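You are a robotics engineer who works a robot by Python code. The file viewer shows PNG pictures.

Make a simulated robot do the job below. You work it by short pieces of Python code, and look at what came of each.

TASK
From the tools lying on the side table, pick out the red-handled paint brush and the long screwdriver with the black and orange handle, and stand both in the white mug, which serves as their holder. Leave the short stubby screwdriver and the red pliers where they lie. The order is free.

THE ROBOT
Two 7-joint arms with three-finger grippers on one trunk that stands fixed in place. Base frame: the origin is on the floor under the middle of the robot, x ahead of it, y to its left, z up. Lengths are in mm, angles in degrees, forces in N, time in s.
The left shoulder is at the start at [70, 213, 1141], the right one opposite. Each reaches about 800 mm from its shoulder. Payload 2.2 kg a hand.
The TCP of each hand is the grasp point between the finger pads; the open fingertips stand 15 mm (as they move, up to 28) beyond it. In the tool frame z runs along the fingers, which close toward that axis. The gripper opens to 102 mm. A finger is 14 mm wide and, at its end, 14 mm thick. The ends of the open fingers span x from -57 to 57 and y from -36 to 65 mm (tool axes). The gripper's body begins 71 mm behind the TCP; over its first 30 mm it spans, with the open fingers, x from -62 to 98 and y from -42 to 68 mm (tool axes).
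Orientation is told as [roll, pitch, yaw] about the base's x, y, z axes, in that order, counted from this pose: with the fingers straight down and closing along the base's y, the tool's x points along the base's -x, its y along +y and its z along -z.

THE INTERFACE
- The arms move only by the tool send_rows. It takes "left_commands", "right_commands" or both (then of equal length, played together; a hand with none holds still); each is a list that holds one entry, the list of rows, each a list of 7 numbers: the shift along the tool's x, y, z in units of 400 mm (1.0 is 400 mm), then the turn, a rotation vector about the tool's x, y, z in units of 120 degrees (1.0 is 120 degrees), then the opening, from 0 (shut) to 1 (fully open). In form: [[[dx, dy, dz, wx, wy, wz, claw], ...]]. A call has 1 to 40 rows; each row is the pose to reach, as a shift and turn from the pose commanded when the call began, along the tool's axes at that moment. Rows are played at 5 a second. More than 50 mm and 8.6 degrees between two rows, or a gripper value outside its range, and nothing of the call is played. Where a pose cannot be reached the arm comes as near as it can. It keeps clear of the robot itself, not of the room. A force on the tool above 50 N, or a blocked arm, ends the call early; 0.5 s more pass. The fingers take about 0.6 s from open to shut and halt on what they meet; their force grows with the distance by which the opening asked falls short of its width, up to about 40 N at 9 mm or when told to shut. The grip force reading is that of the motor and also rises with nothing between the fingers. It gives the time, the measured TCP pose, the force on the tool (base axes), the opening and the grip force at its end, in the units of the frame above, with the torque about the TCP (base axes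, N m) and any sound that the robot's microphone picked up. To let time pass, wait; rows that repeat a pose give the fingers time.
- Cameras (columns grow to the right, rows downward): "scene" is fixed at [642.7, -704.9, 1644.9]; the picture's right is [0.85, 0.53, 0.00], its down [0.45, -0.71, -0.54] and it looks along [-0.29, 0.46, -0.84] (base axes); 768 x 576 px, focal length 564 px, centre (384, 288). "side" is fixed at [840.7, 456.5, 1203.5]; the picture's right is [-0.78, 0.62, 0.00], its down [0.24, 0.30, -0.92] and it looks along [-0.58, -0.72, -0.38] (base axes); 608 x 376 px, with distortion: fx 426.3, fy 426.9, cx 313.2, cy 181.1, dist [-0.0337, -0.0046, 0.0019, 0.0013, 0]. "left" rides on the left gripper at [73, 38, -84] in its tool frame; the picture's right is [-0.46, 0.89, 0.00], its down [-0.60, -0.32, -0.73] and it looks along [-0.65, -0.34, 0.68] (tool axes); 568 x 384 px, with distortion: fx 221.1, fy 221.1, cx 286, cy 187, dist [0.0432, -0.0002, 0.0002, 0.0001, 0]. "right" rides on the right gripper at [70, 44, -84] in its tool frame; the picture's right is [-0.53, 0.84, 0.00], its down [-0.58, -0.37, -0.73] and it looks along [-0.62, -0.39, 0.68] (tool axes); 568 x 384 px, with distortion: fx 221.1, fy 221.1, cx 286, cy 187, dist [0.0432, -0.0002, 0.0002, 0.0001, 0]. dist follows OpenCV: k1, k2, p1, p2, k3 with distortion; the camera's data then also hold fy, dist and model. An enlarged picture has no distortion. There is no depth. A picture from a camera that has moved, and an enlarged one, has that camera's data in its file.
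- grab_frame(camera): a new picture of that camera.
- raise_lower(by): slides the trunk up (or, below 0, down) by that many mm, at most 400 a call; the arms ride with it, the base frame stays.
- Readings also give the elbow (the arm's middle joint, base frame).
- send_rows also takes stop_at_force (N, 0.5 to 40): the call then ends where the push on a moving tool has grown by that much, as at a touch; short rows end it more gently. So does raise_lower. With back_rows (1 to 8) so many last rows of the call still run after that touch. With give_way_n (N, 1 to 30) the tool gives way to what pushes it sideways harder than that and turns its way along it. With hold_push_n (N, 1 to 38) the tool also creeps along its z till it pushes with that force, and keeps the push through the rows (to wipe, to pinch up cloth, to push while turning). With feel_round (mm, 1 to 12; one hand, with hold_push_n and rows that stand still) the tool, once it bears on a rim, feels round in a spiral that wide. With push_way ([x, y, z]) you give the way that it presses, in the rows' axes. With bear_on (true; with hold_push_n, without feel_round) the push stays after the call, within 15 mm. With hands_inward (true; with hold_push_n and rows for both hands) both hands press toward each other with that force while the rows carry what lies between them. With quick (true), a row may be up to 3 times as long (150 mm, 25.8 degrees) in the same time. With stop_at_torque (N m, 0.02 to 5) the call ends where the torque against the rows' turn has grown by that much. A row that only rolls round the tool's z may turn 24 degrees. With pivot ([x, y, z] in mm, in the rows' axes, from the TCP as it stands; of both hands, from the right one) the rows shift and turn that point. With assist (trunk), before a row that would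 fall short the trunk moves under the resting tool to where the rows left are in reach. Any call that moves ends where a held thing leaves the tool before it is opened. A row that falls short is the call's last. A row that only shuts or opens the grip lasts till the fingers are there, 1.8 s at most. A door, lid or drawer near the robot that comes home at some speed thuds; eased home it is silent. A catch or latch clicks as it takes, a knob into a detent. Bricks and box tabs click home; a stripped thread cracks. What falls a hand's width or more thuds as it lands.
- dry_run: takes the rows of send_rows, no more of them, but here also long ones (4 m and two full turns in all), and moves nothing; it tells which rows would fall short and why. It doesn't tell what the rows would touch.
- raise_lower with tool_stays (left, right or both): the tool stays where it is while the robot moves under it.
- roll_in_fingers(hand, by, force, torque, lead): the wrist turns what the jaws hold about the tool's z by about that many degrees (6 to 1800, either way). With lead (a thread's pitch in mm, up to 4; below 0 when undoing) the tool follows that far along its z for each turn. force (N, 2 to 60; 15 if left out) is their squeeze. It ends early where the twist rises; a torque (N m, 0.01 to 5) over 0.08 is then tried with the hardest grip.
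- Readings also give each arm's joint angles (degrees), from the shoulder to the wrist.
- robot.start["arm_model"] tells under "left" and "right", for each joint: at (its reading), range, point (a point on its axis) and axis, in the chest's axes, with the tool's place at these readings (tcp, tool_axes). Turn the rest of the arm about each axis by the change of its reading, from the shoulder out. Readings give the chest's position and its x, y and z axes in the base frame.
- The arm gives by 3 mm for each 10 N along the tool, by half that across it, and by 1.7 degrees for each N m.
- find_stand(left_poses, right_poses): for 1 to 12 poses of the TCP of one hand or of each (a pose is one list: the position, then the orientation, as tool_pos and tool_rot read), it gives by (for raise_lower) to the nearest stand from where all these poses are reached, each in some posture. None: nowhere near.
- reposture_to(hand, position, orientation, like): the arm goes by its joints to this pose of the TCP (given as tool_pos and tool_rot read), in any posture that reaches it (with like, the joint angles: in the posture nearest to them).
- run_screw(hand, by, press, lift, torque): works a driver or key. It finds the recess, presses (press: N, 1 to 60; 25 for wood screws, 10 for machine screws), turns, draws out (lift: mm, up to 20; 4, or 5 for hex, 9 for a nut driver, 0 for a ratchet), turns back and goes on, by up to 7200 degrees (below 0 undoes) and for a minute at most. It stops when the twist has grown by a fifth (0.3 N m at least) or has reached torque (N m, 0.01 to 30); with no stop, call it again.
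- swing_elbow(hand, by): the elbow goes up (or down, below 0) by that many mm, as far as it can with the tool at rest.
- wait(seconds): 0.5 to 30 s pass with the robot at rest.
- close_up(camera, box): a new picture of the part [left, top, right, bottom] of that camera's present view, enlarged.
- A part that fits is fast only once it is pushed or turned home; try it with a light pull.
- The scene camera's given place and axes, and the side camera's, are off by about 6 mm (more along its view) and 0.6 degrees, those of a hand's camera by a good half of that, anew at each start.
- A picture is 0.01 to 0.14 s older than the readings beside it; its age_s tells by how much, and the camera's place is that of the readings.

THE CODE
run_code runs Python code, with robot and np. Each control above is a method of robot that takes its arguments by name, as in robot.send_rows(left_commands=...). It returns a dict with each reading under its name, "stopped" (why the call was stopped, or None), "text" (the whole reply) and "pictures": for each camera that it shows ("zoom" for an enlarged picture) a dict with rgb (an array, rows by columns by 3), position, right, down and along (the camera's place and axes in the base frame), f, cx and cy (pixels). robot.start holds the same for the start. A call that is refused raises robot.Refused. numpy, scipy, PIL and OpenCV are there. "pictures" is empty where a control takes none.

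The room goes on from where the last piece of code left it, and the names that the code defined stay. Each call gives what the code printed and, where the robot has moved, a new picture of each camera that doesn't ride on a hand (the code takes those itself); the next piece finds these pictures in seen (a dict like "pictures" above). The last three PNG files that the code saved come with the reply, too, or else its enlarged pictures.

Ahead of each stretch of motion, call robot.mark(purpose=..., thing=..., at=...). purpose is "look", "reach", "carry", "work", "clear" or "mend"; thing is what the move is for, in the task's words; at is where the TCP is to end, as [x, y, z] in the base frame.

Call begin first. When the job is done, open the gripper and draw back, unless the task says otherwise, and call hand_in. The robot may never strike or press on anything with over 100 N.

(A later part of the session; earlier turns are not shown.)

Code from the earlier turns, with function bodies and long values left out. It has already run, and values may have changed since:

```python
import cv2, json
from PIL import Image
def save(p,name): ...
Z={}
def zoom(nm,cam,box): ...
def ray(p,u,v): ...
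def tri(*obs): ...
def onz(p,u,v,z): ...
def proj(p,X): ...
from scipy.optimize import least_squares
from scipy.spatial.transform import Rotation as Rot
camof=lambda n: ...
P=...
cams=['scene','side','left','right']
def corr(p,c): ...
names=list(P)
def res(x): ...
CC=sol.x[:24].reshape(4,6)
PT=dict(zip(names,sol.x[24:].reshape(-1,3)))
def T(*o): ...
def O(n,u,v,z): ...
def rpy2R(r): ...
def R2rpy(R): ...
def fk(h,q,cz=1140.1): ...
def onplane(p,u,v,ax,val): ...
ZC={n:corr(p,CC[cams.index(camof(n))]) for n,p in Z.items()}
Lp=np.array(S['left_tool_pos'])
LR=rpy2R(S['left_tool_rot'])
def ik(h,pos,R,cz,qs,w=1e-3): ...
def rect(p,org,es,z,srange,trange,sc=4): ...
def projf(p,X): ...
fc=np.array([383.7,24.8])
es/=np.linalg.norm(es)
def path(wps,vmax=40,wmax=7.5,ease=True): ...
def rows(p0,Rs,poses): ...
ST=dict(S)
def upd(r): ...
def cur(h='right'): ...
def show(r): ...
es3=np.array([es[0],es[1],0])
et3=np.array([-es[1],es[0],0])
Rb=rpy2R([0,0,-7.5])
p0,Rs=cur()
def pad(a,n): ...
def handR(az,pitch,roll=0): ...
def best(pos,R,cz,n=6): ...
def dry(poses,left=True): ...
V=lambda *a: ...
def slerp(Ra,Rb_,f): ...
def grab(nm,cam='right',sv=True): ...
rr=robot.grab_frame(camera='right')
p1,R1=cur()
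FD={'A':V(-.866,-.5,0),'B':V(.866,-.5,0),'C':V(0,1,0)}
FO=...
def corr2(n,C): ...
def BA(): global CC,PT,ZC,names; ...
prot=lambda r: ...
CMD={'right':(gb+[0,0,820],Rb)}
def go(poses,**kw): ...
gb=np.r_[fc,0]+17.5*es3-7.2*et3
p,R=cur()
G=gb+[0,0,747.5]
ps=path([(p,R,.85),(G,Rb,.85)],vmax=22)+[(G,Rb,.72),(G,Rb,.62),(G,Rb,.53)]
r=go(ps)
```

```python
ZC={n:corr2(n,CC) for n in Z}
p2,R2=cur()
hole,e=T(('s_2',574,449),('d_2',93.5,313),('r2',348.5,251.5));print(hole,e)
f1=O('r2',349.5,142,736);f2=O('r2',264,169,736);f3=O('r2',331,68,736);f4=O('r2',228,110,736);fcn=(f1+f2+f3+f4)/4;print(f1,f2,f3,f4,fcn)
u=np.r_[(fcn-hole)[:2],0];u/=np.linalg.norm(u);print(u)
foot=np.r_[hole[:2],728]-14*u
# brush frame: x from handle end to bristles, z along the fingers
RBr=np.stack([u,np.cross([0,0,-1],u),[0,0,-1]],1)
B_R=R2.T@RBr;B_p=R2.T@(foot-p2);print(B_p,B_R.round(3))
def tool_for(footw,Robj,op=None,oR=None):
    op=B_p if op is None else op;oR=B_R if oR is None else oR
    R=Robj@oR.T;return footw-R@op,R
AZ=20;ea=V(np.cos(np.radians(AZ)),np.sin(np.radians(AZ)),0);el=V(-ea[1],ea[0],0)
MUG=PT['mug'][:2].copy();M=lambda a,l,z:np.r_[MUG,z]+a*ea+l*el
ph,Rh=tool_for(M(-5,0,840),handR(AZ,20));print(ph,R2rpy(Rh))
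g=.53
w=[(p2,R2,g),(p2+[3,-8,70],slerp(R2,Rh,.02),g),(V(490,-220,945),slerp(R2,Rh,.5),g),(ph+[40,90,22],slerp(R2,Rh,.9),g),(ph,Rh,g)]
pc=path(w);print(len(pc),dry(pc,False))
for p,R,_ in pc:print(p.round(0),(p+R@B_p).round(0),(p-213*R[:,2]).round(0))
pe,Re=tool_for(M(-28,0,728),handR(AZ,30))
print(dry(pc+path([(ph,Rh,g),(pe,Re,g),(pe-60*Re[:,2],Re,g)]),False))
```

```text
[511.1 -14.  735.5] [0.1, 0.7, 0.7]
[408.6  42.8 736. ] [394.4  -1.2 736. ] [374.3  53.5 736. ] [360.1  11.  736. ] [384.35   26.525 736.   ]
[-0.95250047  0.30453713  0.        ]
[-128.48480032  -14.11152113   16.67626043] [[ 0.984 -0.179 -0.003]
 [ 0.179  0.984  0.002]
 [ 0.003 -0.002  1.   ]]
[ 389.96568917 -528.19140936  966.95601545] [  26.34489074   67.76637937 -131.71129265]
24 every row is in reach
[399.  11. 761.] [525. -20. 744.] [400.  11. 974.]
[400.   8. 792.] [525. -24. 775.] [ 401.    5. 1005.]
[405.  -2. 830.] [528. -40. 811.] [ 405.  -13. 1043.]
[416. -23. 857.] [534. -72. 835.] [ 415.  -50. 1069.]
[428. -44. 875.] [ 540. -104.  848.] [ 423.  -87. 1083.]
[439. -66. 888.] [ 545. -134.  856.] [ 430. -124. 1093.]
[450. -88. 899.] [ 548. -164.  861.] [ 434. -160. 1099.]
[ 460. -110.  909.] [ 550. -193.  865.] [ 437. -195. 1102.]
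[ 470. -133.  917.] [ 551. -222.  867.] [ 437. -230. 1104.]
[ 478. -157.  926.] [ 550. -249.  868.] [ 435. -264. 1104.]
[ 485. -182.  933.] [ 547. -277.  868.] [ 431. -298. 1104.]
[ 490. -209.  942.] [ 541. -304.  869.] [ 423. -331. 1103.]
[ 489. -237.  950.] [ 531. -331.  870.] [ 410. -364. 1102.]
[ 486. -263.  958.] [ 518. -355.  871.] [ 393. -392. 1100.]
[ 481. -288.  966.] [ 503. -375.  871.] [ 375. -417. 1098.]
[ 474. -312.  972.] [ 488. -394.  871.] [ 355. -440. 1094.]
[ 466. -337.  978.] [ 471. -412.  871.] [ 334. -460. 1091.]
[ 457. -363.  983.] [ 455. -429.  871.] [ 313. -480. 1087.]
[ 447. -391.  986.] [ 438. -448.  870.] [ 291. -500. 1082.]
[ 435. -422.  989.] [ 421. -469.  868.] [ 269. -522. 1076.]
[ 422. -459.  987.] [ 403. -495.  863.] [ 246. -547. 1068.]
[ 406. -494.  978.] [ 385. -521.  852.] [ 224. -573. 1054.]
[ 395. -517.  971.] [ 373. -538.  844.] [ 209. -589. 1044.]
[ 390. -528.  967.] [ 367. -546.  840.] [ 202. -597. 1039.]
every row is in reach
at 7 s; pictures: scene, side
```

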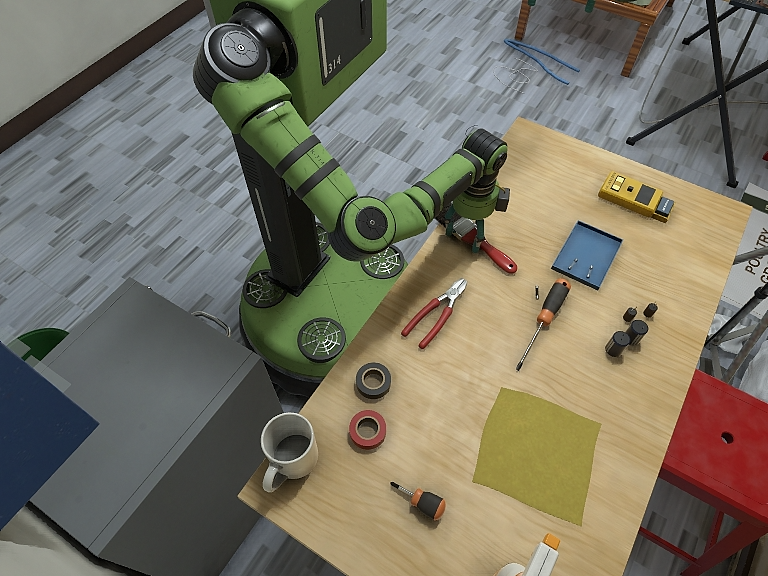

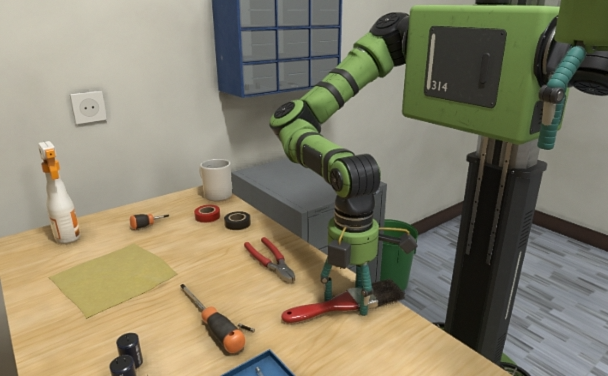

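```python
print('cabinet corner',T(('scene0',98,423),('side0',245,97)))
AZ=14;ea=V(np.cos(np.radians(AZ)),np.sin(np.radians(AZ)),0);el=V(-ea[1],ea[0],0)
ph,Rh=tool_for(M(3,-2,838),handR(AZ,20));print(ph,ph-213*Rh[:,2])
w=[(p2,R2,g),(p2+[3,-8,70],slerp(R2,Rh,.02),g),(V(490,-220,940),slerp(R2,Rh,.5),g),(ph+[40,90,18],slerp(R2,Rh,.9),g),(ph,Rh,g)]
pc=path(w,vmax=36,wmax=7)
pe,Re=tool_for(M(-28,-4,728),handR(AZ,30))
t=dry(pc+path([(ph,Rh,g),(pe,Re,g),(pe-60*Re[:,2],Re,g)]),False);print(len(pc),t)
if t.startswith('every'):
    robot.mark(purpose='carry',thing='red-handled paint brush',at=[float(x) for x in pe])
    r=go(pc)
    grab('r3');zoom('d_3','side',[140,60,300,215]);zoom('s_3','scene',[200,380,380,540])
```

```text
cabinet corner (array([ 196.2, -682.1,  948.1]), [2.9, 2.9])
[ 399.82882605 -530.22091507  964.95601545] [ 205.52133633 -579.18154815 1037.1810516 ]
27 every row is in reach
{'stopped': 'stopped in row 18 (right hand): the held thing left the tool; the commanded pose is now the measured one', 'time_s': 11.0, 'right_tool_pos': [479.7, -294.4, 963.1], 'right_tool_rot': [41.4, 37.0, -78.7], 'right_wrist_force': [-0.9, -1.1, 0.5], 'right_ft_torque': [-0.01, 0.01, -0.02], 'right_grip_width': 52.8, 'right_grip_force': 0.0, 'right_joint angles': [16.4, 88.5, -25.2, 116.1, -68.2, 33.9, -75.7], 'right_elbow': [101.7, -514.4, 1130.3], "right joints allow a turn about the tool's z of": [240.0, -100.0], 'chest position': [1.7, -0.3, 1140.7]}
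d_3 {'f': 1029.2, 'cx': 531.3, 'cy': 295.6} (378, 608, 3)
s_3 {'f': 2029.9, 'cx': 722.4, 'cy': -331.2} (576, 768, 3)
at 11 s; pictures: scene, side, r3.png, d_3.png, s_3.png
```

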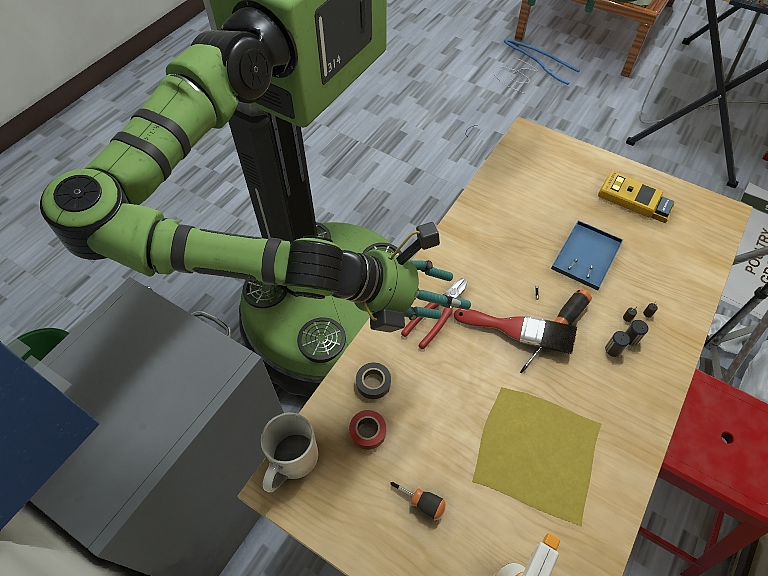

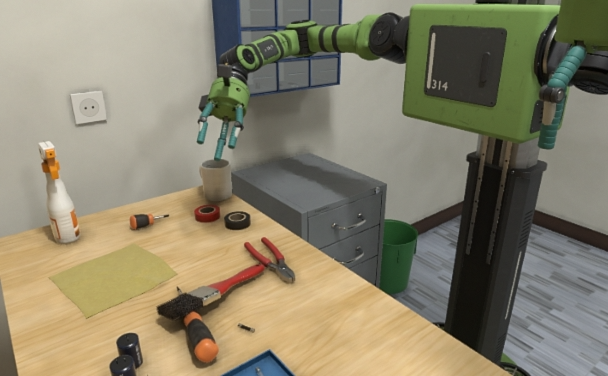

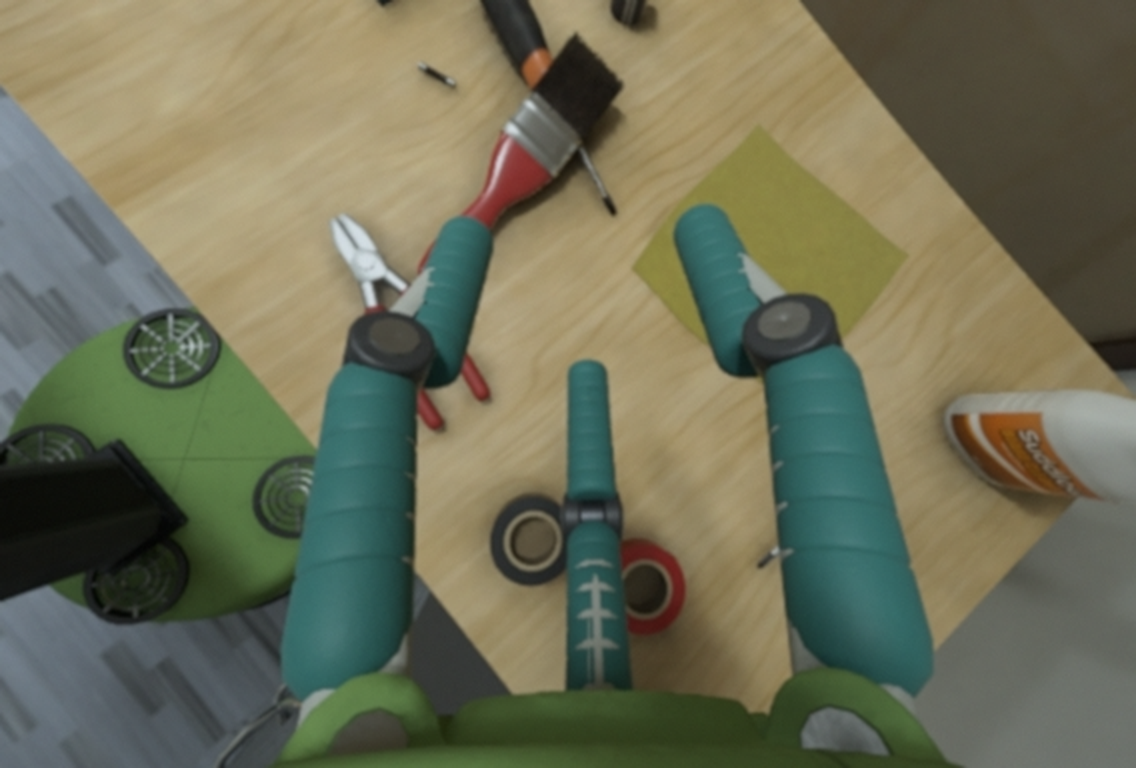

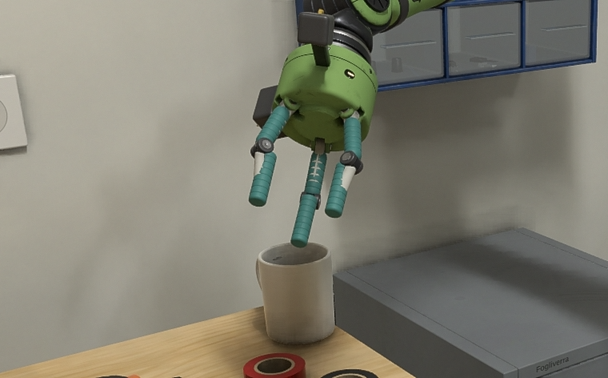

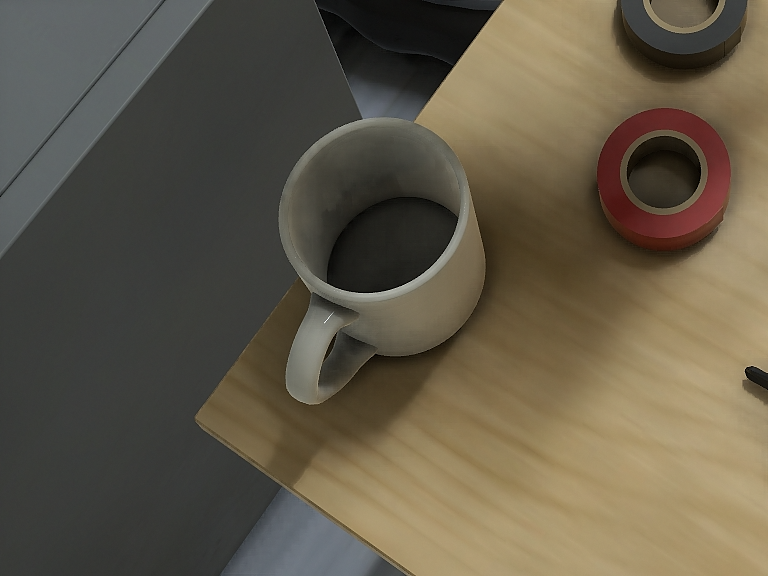

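```python
print(r['text'][-400:])
zoom('s_4','scene',[440,270,610,390]);zoom('d_4','side',[145,250,305,370]);zoom('r_4','right',[200,0,360,125])
ZC={n:corr2(n,CC) for n in Z}
```

```text
, -68.2, 33.9, -75.7]
right_elbow: [101.7, -514.4, 1130.3]
right joints allow a turn about the tool's z of: [240.0, -100.0]
trunk travel left (down, up): [-679.0, 261.0]
chest position: [1.7, -0.3, 1140.7]
chest axes: [[1.0, 0.0, -0.0002], [0.0, 1.0, -0.0001], [0.0002, 0.0001, 1.0]]
heard: thud
stopped in row 18 (right hand): the held thing left the tool; the commanded pose is now the measured one
s_4 {'f': 2547.3, 'cx': -253.0, 'cy': 98.3} (576, 768, 3)
d_4 {'f': 1321.7, 'cx': 580.9, 'cy': -213.4} (378, 608, 3)
r_4 {'f': 703.5, 'cx': 302.6, 'cy': 578.3} (383, 568, 3)
at 11 s; pictures: s_4.png, d_4.png, r_4.png
```

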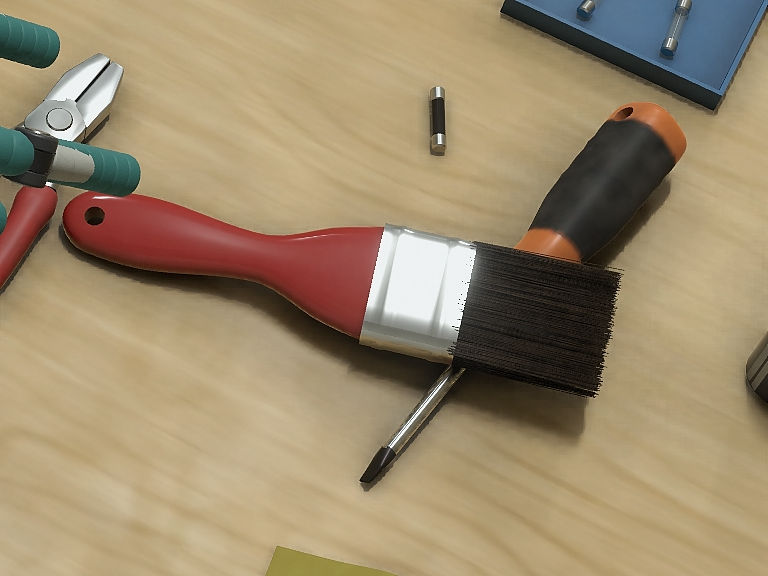

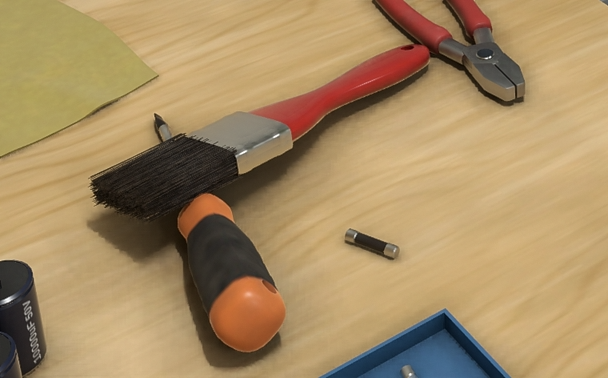

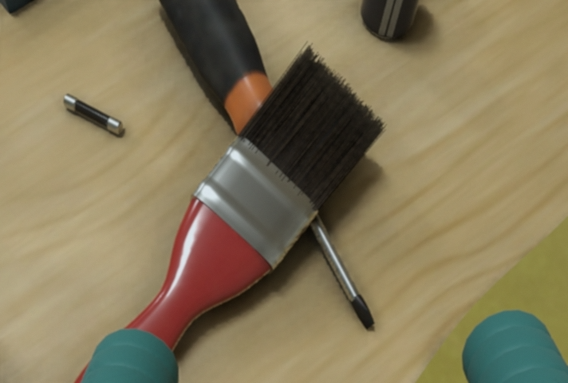

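```python
P['fuseA'].append(('r_4',70,101));P['fuseB'].append(('r_4',115,126));P['sand'].append(('r3',316.5,133.5));P['sand3'].append(('r3',379.5,62));P['sand4'].append(('r3',453.5,127.5))
P['nhole']=[('s_4',94,215),('d_4',408,46.5)]
P['n1']=[('s_4',385,225),('d_4',289,127),('r_4',195,195)]
P['n2']=[('s_4',363,322),('d_4',240,111),('r_4',273,268)]
P['n3']=[('s_4',474,241),('d_4',234,152),('r_4',241,137)]
P['n4']=[('s_4',455,340),('d_4',186,136),('r_4',317,210)]
P['nb1']=[('s_4',622,271),('d_4',139,201),('r_4',309,43)]
P['nb2']=[('s_4',601,378),('d_4',90,180),('r_4',385,124)]
P['ntip']=[('s_4',365,483),('d_4',156,114),('r_4',371,327)]
P['nsdhole']=[('s_4',622,113),('d_4',270,287)]
BA()
```

```text
[[-0.67 -3.25  2.13  0.49  0.34 -0.13]
 [-7.13 -7.55 -3.74 -0.09  0.22  0.04]
 [-0.22  0.07 -2.55 -0.05 -0.12  0.03]
 [-5.35  0.84  8.54 -0.1  -0.25  0.51]] [-0.7 -0.6 -0.7  0.1  0.4 -2.9  0.2 -0.6] 5.25855007904742 1.1677670681643646
bhole [510.1 -19.8 735. ]
sdhole [616.9 -15.6 752.7]
sdtip [ 614.6 -214.7  725.5]
fuseA [573.2 -30.3 724.4]
fuseB [583.8 -53.5 724. ]
tray [577.6  27.1 732.1]
mug [ 369.8 -548.   813.5]
rtape [ 448.4 -449.9  739.6]
btape [ 409.1 -370.4  739.1]
stub [ 525.9 -503.9  726.7]
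corner [ 330.7 -645.6  717.9]
sand [ 605.3 -258.1  722.2]
sand2 [ 636.7 -430.   722.1]
sand3 [ 776.6 -229.4  724.6]
sand4 [ 807.4 -398.8  723.6]
sdj [ 614.  -106.4  735. ]
fer1 [407.8  37.6 736.2]
fer2 [393.4  -7.3 734.3]
fer3 [373.5  48.9 735.8]
fer4 [359.    3.4 734.6]
nhole [ 476.7 -170.3  735.8]
n1 [ 582.5 -121.4  752.2]
n2 [ 592.5 -164.4  743. ]
n3 [ 617.  -113.3  757.1]
n4 [ 627.9 -156.2  747.1]
nb1 [672.3 -98.2 763. ]
nb2 [ 683.7 -144.4  752.5]
ntip [ 622.7 -216.2  724.9]
nsdhole [644.7 -18.1 751.1]
at 11 s; pictures: none, as the robot has not moved
```

```python
def vkey(n): return tuple(np.round(Z[n]['position'],0))
VO={}
def corr3(n,C,VO_):
    q=corr2(n,C)
    return corr(q,VO_[vkey(n)]) if vkey(n) in VO_ else q
def BA(pr_=None):
    global CC,PT,ZC,names,VO
    names=list(P);X0=np.array([tri(*P[n])[0] for n in names]);nf=len(FO)
    vk=sorted({vkey(o[0]) for n in names for o in P[n] if camof(o[0]) in('left','right')});nv=len(vk);o1=24+4*nf;o2=o1+6*nv
    def res(x):
        C=x[:24].reshape(4,6);E=x[24:o1].reshape(-1,4);W=x[o1:o2].reshape(-1,6);X=x[o2:].reshape(-1,3);r=[];cache={};vo=dict(zip(vk,W))
        def g(n):
            if n not in cache:cache[n]=corr3(n,C,vo)
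            return cache[n]
        for i,n in enumerate(names):
            for p,u,v in P[n]:
                q=g(p);sg=max(.7,.6*q['f']/np.linalg.norm(X0[i]-q['position']))
                r+=list((projf(q,X[i])[0]-[u,v])/sg)
        for k,(pp,RR,rad,_,obs) in enumerate(FO):
            for p,fn,u,v in obs:
                X_=pp+E[k,:3]+RR@(FD[fn]*rad+[0,0,prot(rad)+E[k,3]]);q=g(p)
                r+=list((projf(q,X_)[0]-[u,v])/(.6*q['f']/np.linalg.norm(X_-q['position'])))
            r+=list(E[k,:3]/.8)+[E[k,3]/(.3 if k==0 else 1.)]
        for i in range(4):
            s=1 if i<2 else .55
            r+=list(C[i,:3]/(V(4,4,7 if i>1 else 4)*s))+list(C[i,3:]/(.4*s))
        r+=list((W/[1.5,1.5,1.5,.2,.2,.2]).ravel())
        return np.array(r)
    sol=least_squares(res,np.r_[np.zeros(o2),X0.ravel()],loss='soft_l1',f_scale=1.5,max_nfev=25)
    CC=sol.x[:24].reshape(4,6);VO=dict(zip(vk,sol.x[o1:o2].reshape(-1,6)))
    print(CC.round(2),sol.x[24:o1].round(1),np.abs(sol.fun).max(),np.std(sol.fun));print([(list(map(int,k)),v.round(1)) for k,v in VO.items()])
    PT=dict(zip(names,sol.x[o2:].reshape(-1,3)))
    for n in (pr_ or names):print(n,PT[n].round(1))
    ZC={n:corr3(n,CC,VO) for n in Z}
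P['g1']=[('d_2',357,283),('r2',349.5,142)];P['g2']=[('s_2',316,298),('d_2',310,224),('r2',264,169)]
P['g3']=[('d_2',426,266),('r2',331,68)];P['g4']=[('d_2',380,204),('r2',228,110)]
del P['g1'],P['g4']
P['ghole']=[('s_2',574,449),('d_2',93.5,313),('r2',348.5,251.5)]
P['fuseA'].append(('r2',364,268.5));P['sand'].append(('r2',246.5,310));P['sdtip'].append(('r2',268.5,308.5))
FO.append((p2,R2,38,1,[('s_2','A',386,370),('s_2','B',246,284),('d_2','C',374,317)]))
BA()
```

```text
[[-0.74 -4.24  1.44  0.64  0.18 -0.  ]
 [-7.47 -3.99 -3.27 -0.07  0.2   0.21]
 [ 0.76 -0.13 -3.01 -0.05  0.03 -0.01]
 [-3.41  0.11  7.87 -0.1  -0.25  0.27]] [-0.8  0.2 -0.8  0.1  0.7 -1.3  0.1 -0.1  0.2  0.6  0.4 -0.7] 4.5874658065829905 0.9745186222707998
[([221, -328, 1163], array([ 0.6, -0. ,  1.5,  0.1, -0.1, -0.1])), ([335, 67, 906], array([ 0.4, -0.2, -0.7, -0. , -0. ,  0.1])), ([336, 66, 831], array([-0.3, -0.2,  0.4, -0. ,  0. , -0.2])), ([417, 7, 1184], array([-0.1,  0.5,  0.2, -0. , -0. ,  0. ])), ([458, -298, 1079], array([ 0. ,  2.4, -0.9,  0. ,  0. , -0. ]))]
bhole [510.9 -17.7 734.5]
sdhole [617.9 -13.2 752. ]
sdtip [ 616.1 -212.6  725.1]
fuseA [574.  -28.1 724.3]
fuseB [584.8 -51.2 723.6]
tray [578.2  29.7 731.7]
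mug [ 371.6 -547.7  812.8]
rtape [ 450.2 -448.9  738.9]
btape [ 410.7 -369.1  738.4]
stub [ 528.  -502.9  726. ]
corner [ 332.3 -645.5  717.2]
sand [ 607.  -255.9  721.9]
sand2 [ 638.9 -428.5  721.7]
sand3 [ 778.3 -226.8  724.2]
sand4 [ 809.7 -396.4  723. ]
sdj [ 615.1 -104.2  734.9]
fer1 [408.3  39.4 735.8]
fer2 [394.1  -5.7 733.8]
fer3 [374.1  50.5 735.4]
fer4 [359.7   5.  734.2]
nhole [ 477.8 -168.8  735.2]
n1 [ 583.6 -119.2  751.8]
n2 [ 593.9 -162.6  742.5]
n3 [ 618.1 -111.   756.7]
n4 [ 629.3 -154.   746.8]
nb1 [673.5 -95.7 762.6]
nb2 [ 684.9 -141.9  752.1]
ntip [ 624.1 -214.   724.4]
nsdhole [645.7 -15.6 750.8]
g2 [393.7  -3.5 734.9]
g3 [373.2  52.1 734.7]
ghole [510.9 -15.7 734.4]
at 11 s; pictures: none, as the robot has not moved
```

```python
def brush_frame(PT):
    fcn=np.mean([PT[k] for k in('n1','n2','n3','n4')],0);x=fcn-PT['nhole'];x/=np.linalg.norm(x)
    y=PT['n2']-PT['n1']+PT['n4']-PT['n3']+PT['nb2']-PT['nb1'];y-=x*(x@y);y/=np.linalg.norm(y)
    Rb_=np.stack([x,y,np.cross(x,y)],1);return fcn+7*Rb_[:,2],Rb_
cb,RB=brush_frame(PT);print(cb,RB.round(3))
RB=RB@Rot.from_euler('x',-1,degrees=True).as_matrix();print(RB.round(3))
B_R=Rot.from_euler('z',10.3,degrees=True).as_matrix()
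B_c=R2.T@(np.r_[fcn[:2]-[.3,1.6],728]-p2);print('ferrule centre in tool before',B_c)
B_c=V(15.5,9.8,12.0)
G2,RG=tool_for(cb,RB,B_c,B_R);print(G2,R2rpy(RG))
for rad in (47,38):
    print(rad,{k:(G2+RG@(FD[k]*rad+[0,0,prot(rad)-.7])).round(1) for k in FD})
p,R=cur();H2=G2-60*RG[:,2]
ps=path([(p,R,.53),(H2+[-15,-25,45],slerp(R,RG,.85),.8),(H2,RG,.8)],wmax=8)
t=dry(ps+[(G2,RG,.8)],False);print(len(ps),t)
ph,Rh=tool_for(M(3,-2,838),handR(AZ,20))
pc=path([(G2,RG,.6),(G2+[-10,-15,70],slerp(RG,Rh,.05),.6),(ph+[40,90,15],slerp(RG,Rh,.9),.6),(ph,Rh,.6)])
print(len(pc),dry(ps+[(G2,RG,.8)]+pc+[(pe,Re,.6)],False))
```

```text
[ 606.58545117 -135.0754617   742.66029071] [[ 0.965  0.259  0.05 ]
 [ 0.241 -0.943  0.231]
 [ 0.107 -0.21  -0.972]]
[[ 0.965  0.258  0.055]
 [ 0.241 -0.947  0.214]
 [ 0.107 -0.193 -0.975]]
ferrule centre in tool before [16.2925714  10.63716222 17.13843698]
[ 587.75431985 -135.23822092  753.86975112] [  -9.95106544    8.04928966 -155.77333774]
47 {'A': array([ 542.2, -126.4,  731.5]), 'B': array([615.7, -93.3, 742.9]), 'C': array([ 609. , -172.4,  725.1])}
38 {'A': array([ 551.3, -126.4,  728.4]), 'B': array([610.7, -99.7, 737.6]), 'C': array([ 605.3, -163.7,  723.2])}
12 every row is in reach
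16 every row is in reach
at 11 s; pictures: scene, side
```

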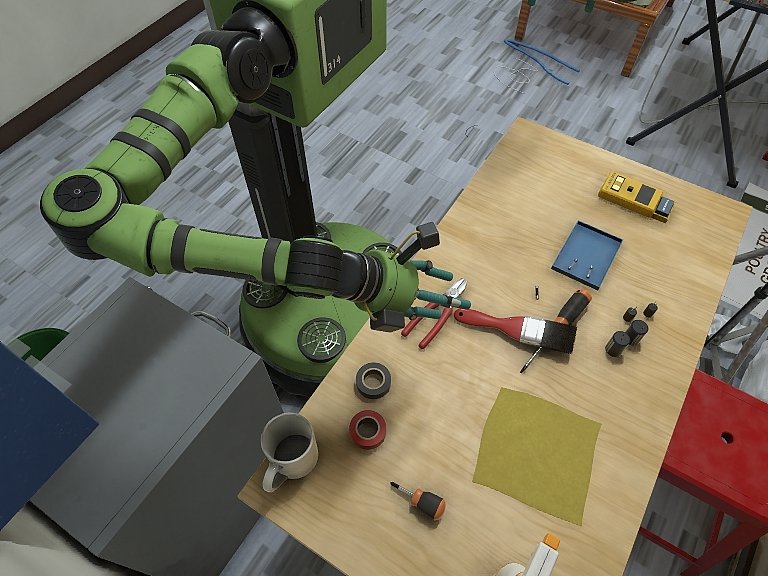

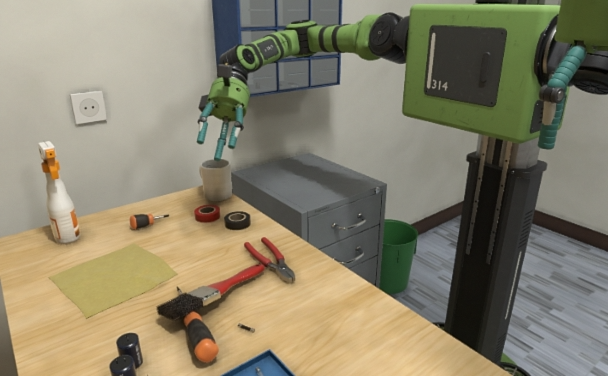

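```python
robot.mark(purpose='mend',thing='red-handled paint brush',at=[float(x) for x in G2])
r=go(ps)
grab('r5');zoom('d_5','side',[130,230,290,350]);zoom('s_5','scene',[460,260,610,380])
```

```text
{'stopped': None, 'time_s': 14.2, 'right_tool_pos': [585.0, -146.6, 812.5], 'right_tool_rot': [-9.9, 8.2, -156.0], 'right_wrist_force': [0.1, 0.2, -0.6], 'right_ft_torque': [0.0, 0.04, -0.03], 'right_grip_width': 78.8, 'right_grip_force': 0.1, 'right_joint angles': [57.4, 23.5, -51.6, 66.2, -117.8, 88.0, 5.8], 'right_elbow': [322.7, -312.1, 1003.6], "right joints allow a turn about the tool's z of": [180.0, -180.0], 'chest position': [1.4, -0.6, 1140.7]}
d_5 {'f': 1323.5, 'cx': 628.1, 'cy': -151.5} (378, 608, 3)
s_5 {'f': 2706.5, 'cx': -340.8, 'cy': 134.4} (576, 768, 3)
at 14 s; pictures: scene, side, r5.png, d_5.png, s_5.png
```

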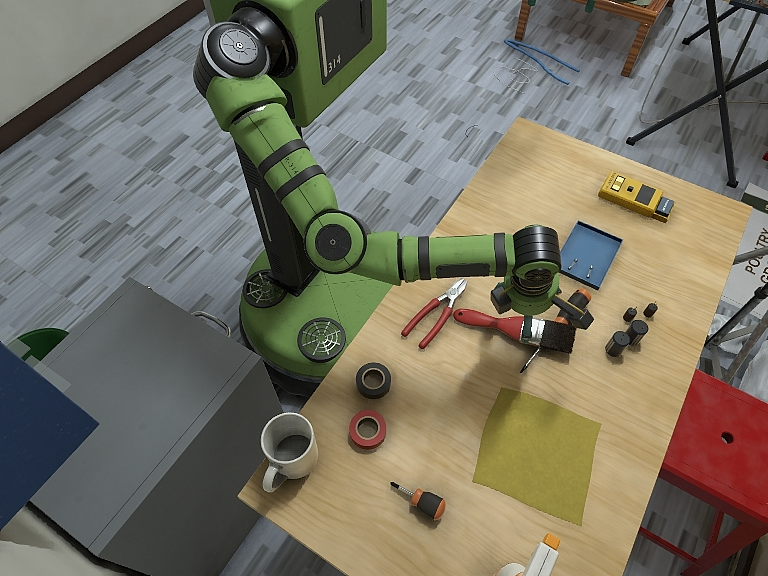

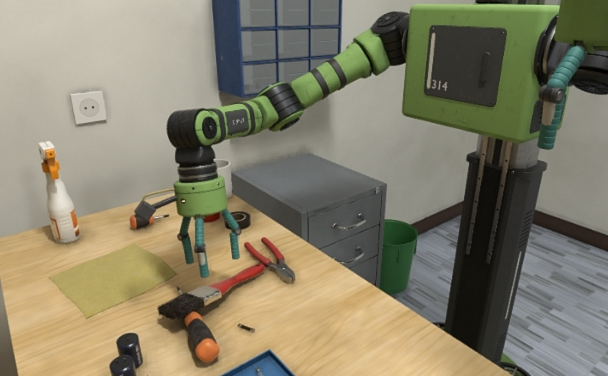

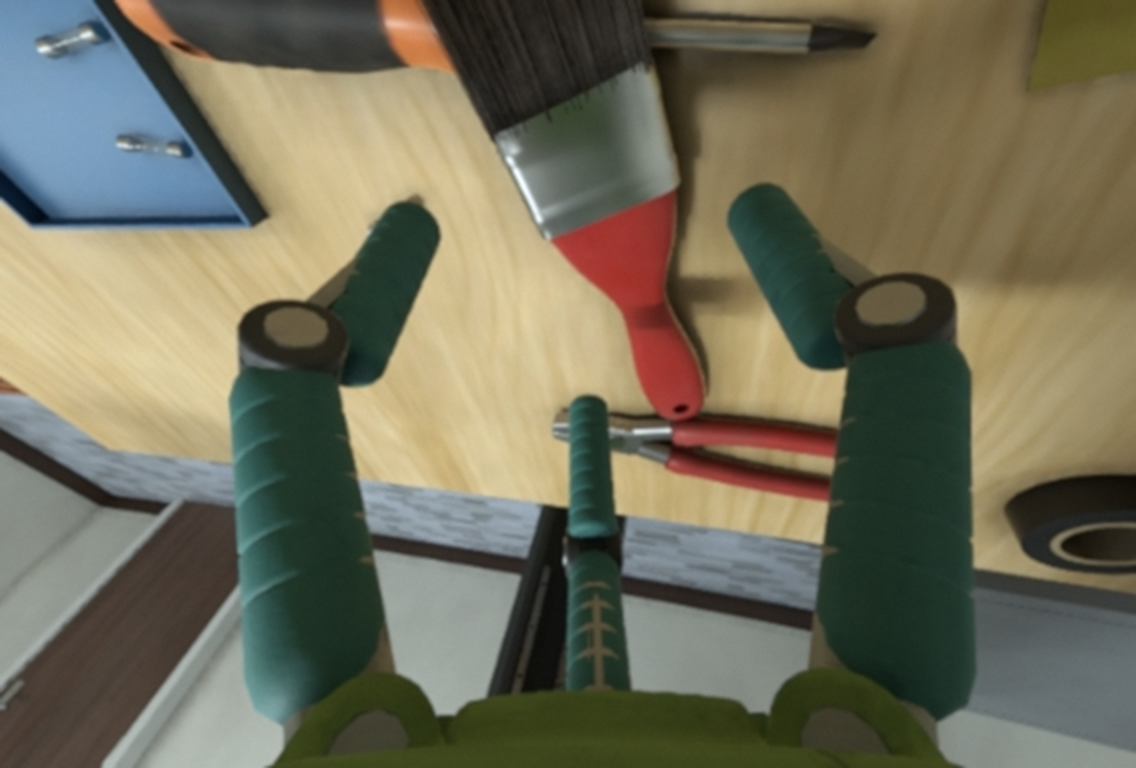

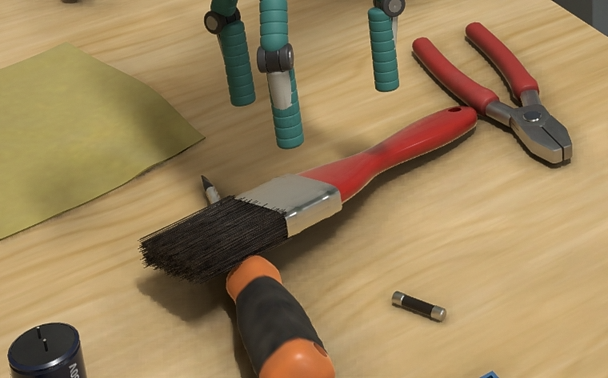

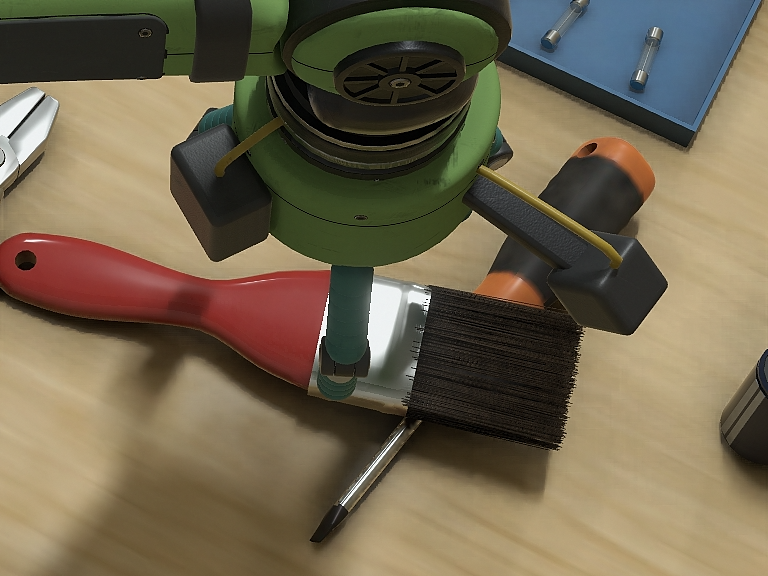

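```python
p5,R5=cur()
for n,o in {'n1':(275,118.5),'n2':(337.5,95),'n3':(249,67),'n4':(323,31.5),'nhole':(340.5,204),'ntip':(437,19.5),'sand':(515,44.5),'tray':(126.5,112.5)}.items():P[n].append(('r5',)+o)
FO.append((p5,R5,46.6,1,[('d_5','A',387,86),('d_5','B',289.5,141),('d_5','C',243,100),('s_5','C',336,385)]))
BA(['nhole','n1','n2','n3','n4','nb1','nb2','ntip','sand','mug','fuseB'])
cb,RB=brush_frame(PT);print(cb,RB.round(3))
RB=RB@Rot.from_euler('x',-1,degrees=True).as_matrix()
G2,RG=tool_for(cb,RB,B_c,B_R);print(G2,R2rpy(RG))
for rad in (47,38):
    print(rad,{k:(G2+RG@(FD[k]*rad+[0,0,prot(rad)-.7])).round(1) for k in FD})
```

```text
[[-0.43 -4.52  0.98  0.66  0.14  0.04]
 [-7.08 -3.67 -3.38 -0.05  0.21  0.25]
 [ 0.85 -0.03 -2.69 -0.05  0.05 -0.01]
 [-4.06  0.38  8.79 -0.09 -0.13  0.28]] [-0.5  0.  -1.   0.1  1.1 -1.3 -0.1  0.1  0.5  0.6  0.3 -0.5 -0.5 -1.2
  0.2 -0.7] 4.982190946710636 0.970053293954617
[([221, -328, 1163], array([ 0.6,  0.1,  1.2,  0. , -0. , -0.1])), ([335, 67, 906], array([ 0.3,  0.6, -0.6, -0. , -0. ,  0. ])), ([336, 66, 831], array([-0.3,  0.5,  0.4, -0. ,  0. , -0.2])), ([417, 7, 1184], array([-0.1,  0.5,  0.2,  0. , -0. ,  0. ])), ([458, -298, 1079], array([ 0.4,  2.7, -0.8,  0.1,  0. , -0. ])), ([664, -178, 896], array([-1.3,  2.2,  0.8, -0. ,  0.1,  0.1]))]
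nhole [ 478.3 -168.8  734.7]
n1 [ 583.9 -119.3  751.5]
n2 [ 594.4 -162.6  742. ]
n3 [ 618.6 -110.9  756.2]
n4 [ 630.  -153.8  746.3]
nb1 [674.  -95.4 762.1]
nb2 [ 685.5 -141.6  751.6]
ntip [ 624.7 -213.3  723.8]
sand [ 607.7 -255.6  721.3]
mug [ 372.4 -547.7  812.3]
fuseB [585.4 -50.9 723.2]
[ 607.07468602 -135.02819758  742.19326677] [[ 0.964  0.26   0.049]
 [ 0.242 -0.942  0.233]
 [ 0.107 -0.212 -0.971]]
[ 588.2512344  -135.23216621  753.41494517] [ -10.0719638     8.0612077  -155.73280379]
47 {'A': array([ 542.6, -126.3,  731.1]), 'B': array([616.1, -93.2, 742.5]), 'C': array([ 609.5, -172.4,  724.6])}
38 {'A': array([ 551.8, -126.4,  728. ]), 'B': array([611.2, -99.6, 737.2]), 'C': array([ 605.8, -163.6,  722.7])}
at 14 s; pictures: none, as the robot has not moved
```

```python
import time
g=.585
ps=path([(p5,R5,.8),(G2,RG,.8)],vmax=18)+[(G2,RG,.70),(G2,RG,g)]
r=go(ps)
zoom('r_6a','right',[190,50,410,270])
zoom('d_6','side',[145,250,275,335])
print({k:v for k,v in robot.grab_frame(camera='right').items() if k!='pictures'})
```

```text
{'stopped': None, 'time_s': 16.6, 'right_tool_pos': [588.2, -136.4, 754.4], 'right_tool_rot': [-10.0, 7.9, -155.5], 'right_wrist_force': [-0.3, 0.2, -0.1], 'right_mean force': [0.36, -0.55, 0.54], 'right_ft_torque': [0.02, -0.01, -0.05], 'right_grip_width': 62.1, 'right_grip_force': 18.7, 'right_joint angles': [55.0, 18.9, -54.1, 56.5, -119.7, 80.3, 1.2], 'right_elbow': [318.5, -289.2, 982.9], "right joints allow a turn about the tool's z of": [190.0, -170.0], 'chest position': [1.4, -0.5, 1140.7]}
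r_6a {'f': 389.5, 'cx': 260.0, 'cy': 237.5} (383, 568, 3)
d_6 {'f': 1868.6, 'cx': 760.4, 'cy': -301.6} (378, 608, 3)
{'stopped': None, 'text': 'taken', 'taken': ''}
at 17 s; pictures: scene, side, r_6a.png, d_6.png
```

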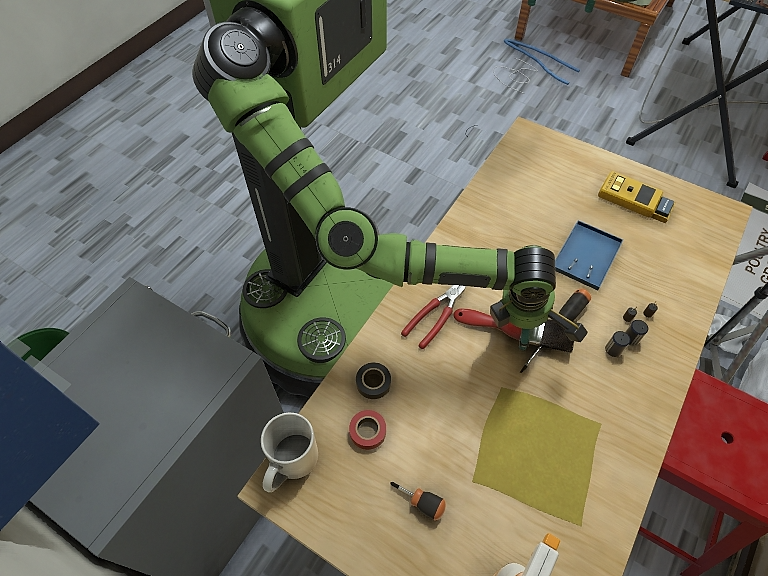

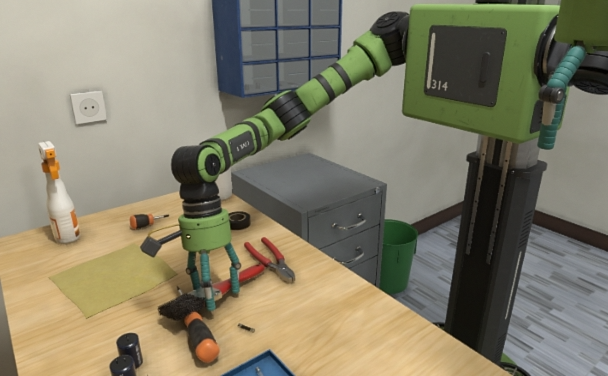

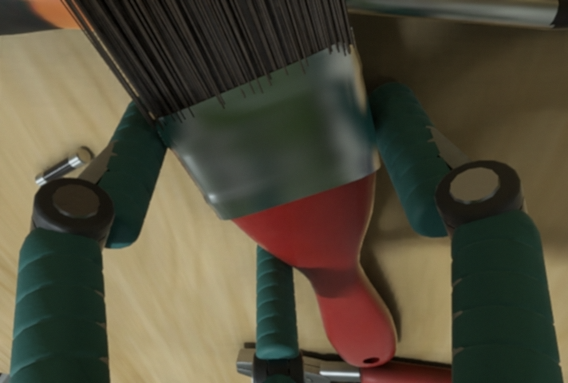

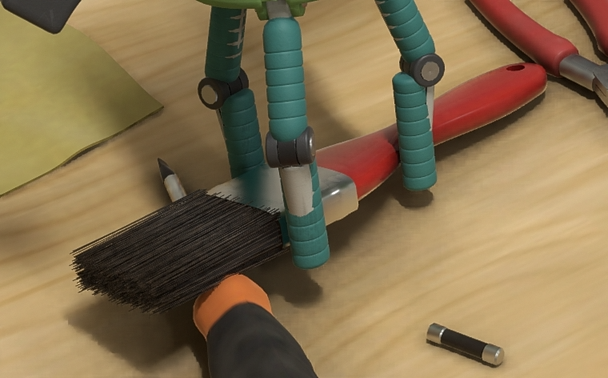

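```python
p6,R6=cur()
ps=path([(p6,R6,g),(p6+[0,-4,30],R6,g)],vmax=18)
r=go(ps)
zoom('r_6b','right',[190,50,410,270])
time.sleep(2.5)
zoom('r_6c','right',[190,50,410,270])
def track(a,b,pts=[(371,361),(222,216),(376,171),(163,120),(345,48),(250,90)],w=14):
    A=cv2.cvtColor(Z[a]['rgb'],cv2.COLOR_RGB2GRAY);B=cv2.cvtColor(Z[b]['rgb'],cv2.COLOR_RGB2GRAY)
    q,st,_=cv2.calcOpticalFlowPyrLK(A,B,np.array(pts,np.float32)[:,None],None,winSize=(w*2+1,)*2,maxLevel=1)
    print((q[:,0]-pts).round(1).tolist())
track('r_6a','r_6b');track('r_6b','r_6c')
```

```text
{'stopped': None, 'time_s': 18.0, 'right_tool_pos': [586.7, -140.1, 781.7], 'right_tool_rot': [-10.0, 7.9, -155.5], 'right_wrist_force': [0.5, 0.3, -0.6], 'right_ft_torque': [0.03, 0.0, -0.02], 'right_grip_width': 62.1, 'right_grip_force': 18.9, 'right_joint angles': [56.5, 21.2, -53.5, 61.3, -118.5, 84.0, 3.5], 'right_elbow': [321.1, -302.3, 996.2], "right joints allow a turn about the tool's z of": [190.0, -180.0], 'chest position': [1.6, -0.5, 1140.7]}
r_6b {'f': 389.5, 'cx': 260.0, 'cy': 237.5} (383, 568, 3)
r_6c {'f': 389.5, 'cx': 260.0, 'cy': 237.5} (383, 568, 3)
[[26.1, -9.8], [0.3, -0.4], [1.4, 0.5], [-0.2, -0.1], [5.5, -2.2], [-0.2, -0.1]]
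[[-0.2, 0.1], [-0.3, 0.1], [-0.0, -0.0], [0.1, 0.1], [0.1, 0.3], [0.1, 0.2]]
at 18 s; pictures: scene, side, r_6b.png, r_6c.png
```

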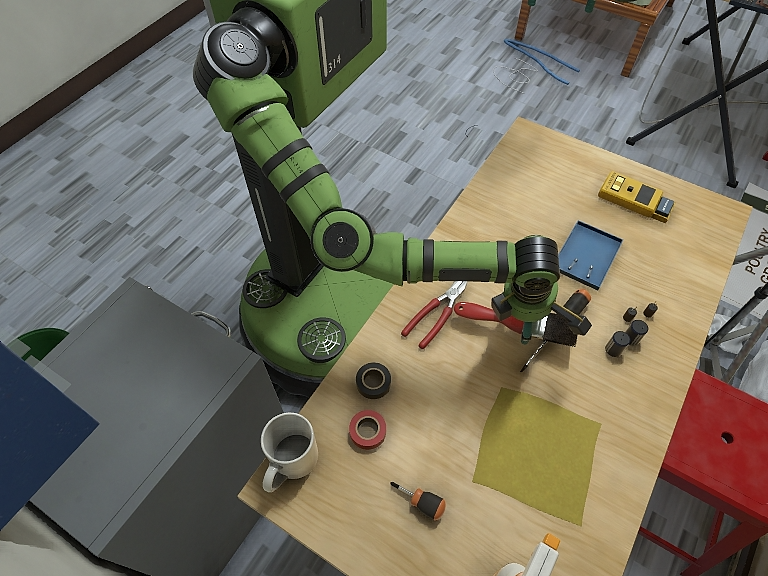

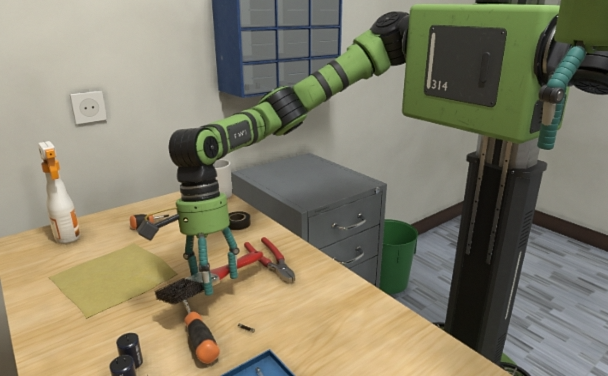

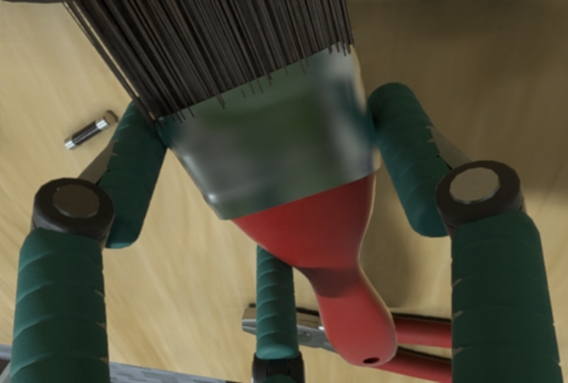

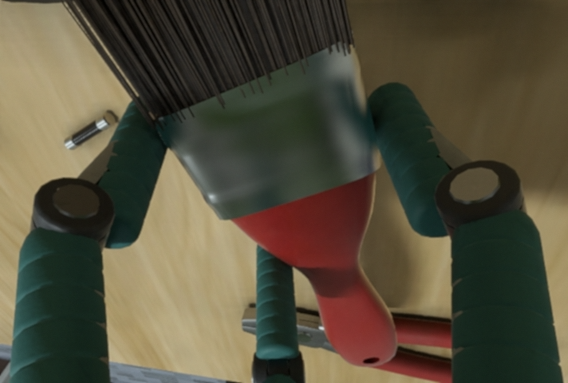

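```python
p7,R7=cur()
B_p=B_c-146.5*B_R[:,0];print(B_p)
MUG=V(372,-546.5)
ph,Rh=tool_for(M(3,-2,838),handR(AZ,20));pe,Re=tool_for(M(-28,-4,728),handR(AZ,30))
pc=path([(p7,R7,g),(V(520,-280,900),slerp(R7,Rh,.45),g),(ph+[35,80,10],slerp(R7,Rh,.88),g),(ph,Rh,g)],vmax=28,wmax=5)
for p,R,_ in pc[::2]:print(p.round(0),(p+R@B_p).round(0),(p-213*R[:,2]).round(0))
t=dry(pc+path([(ph,Rh,g),(pe,Re,g),(pe-60*Re[:,2],Re,g)]),False);print(len(pc),t)
if t.startswith('every'):
    robot.mark(purpose='carry',thing='red-handled paint brush',at=[float(x) for x in pe])
    r=go(pc)
    zoom('r_8b','right',[190,50,410,270]);track('r_6c','r_8b')
    grab('r8');zoom('d_8','side',[140,60,300,215]);zoom('s_8','scene',[200,380,380,540])
```

```text
[-128.63915806  -16.39452451   12.        ]
[ 583. -147.  789.] [ 462. -182.  759.] [ 566. -193.  997.]
[ 568. -179.  822.] [ 450. -212.  776.] [ 524. -228. 1025.]
[ 550. -217.  856.] [ 439. -247.  794.] [ 477. -267. 1050.]
[ 531. -257.  886.] [ 429. -285.  809.] [ 432. -309. 1067.]
[ 511. -300.  912.] [ 420. -325.  822.] [ 388. -352. 1078.]
[ 491. -343.  937.] [ 413. -365.  836.] [ 346. -395. 1085.]
[ 470. -388.  959.] [ 406. -408.  848.] [ 307. -439. 1086.]
[ 449. -435.  973.] [ 398. -453.  854.] [ 271. -486. 1078.]
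[ 427. -484.  972.] [ 387. -500.  849.] [ 239. -534. 1060.]
[ 409. -525.  966.] [ 377. -540.  840.] [ 216. -574. 1041.]
20 every row is in reach
{'stopped': None, 'time_s': 22.6, 'right_tool_pos': [405.2, -530.0, 965.5], 'right_tool_rot': [25.4, 67.6, -138.7], 'right_wrist_force': [0.6, -0.4, -0.4], 'right_ft_torque': [0.02, 0.0, -0.04], 'right_grip_width': 62.1, 'right_grip_force': 17.9, 'right_joint angles': [19.5, 116.1, -71.3, 103.1, -119.7, -39.8, 22.6], 'right_elbow': [43.0, -497.1, 1246.9], "right joints allow a turn about the tool's z of": [160.0, -220.0], 'chest position': [1.6, -0.5, 1140.5]}
r_8b {'f': 389.5, 'cx': 260.0, 'cy': 237.5} (383, 568, 3)
[[-24.3, 51.1], [-0.1, -0.3], [2.1, 0.3], [-0.5, -0.8], [13.9, -76.1], [0.0, 1.1]]
d_8 {'f': 1029.2, 'cx': 531.3, 'cy': 295.6} (378, 608, 3)
s_8 {'f': 2029.9, 'cx': 722.4, 'cy': -331.2} (576, 768, 3)
at 23 s; pictures: scene, side, r8.png, d_8.png, s_8.png
```

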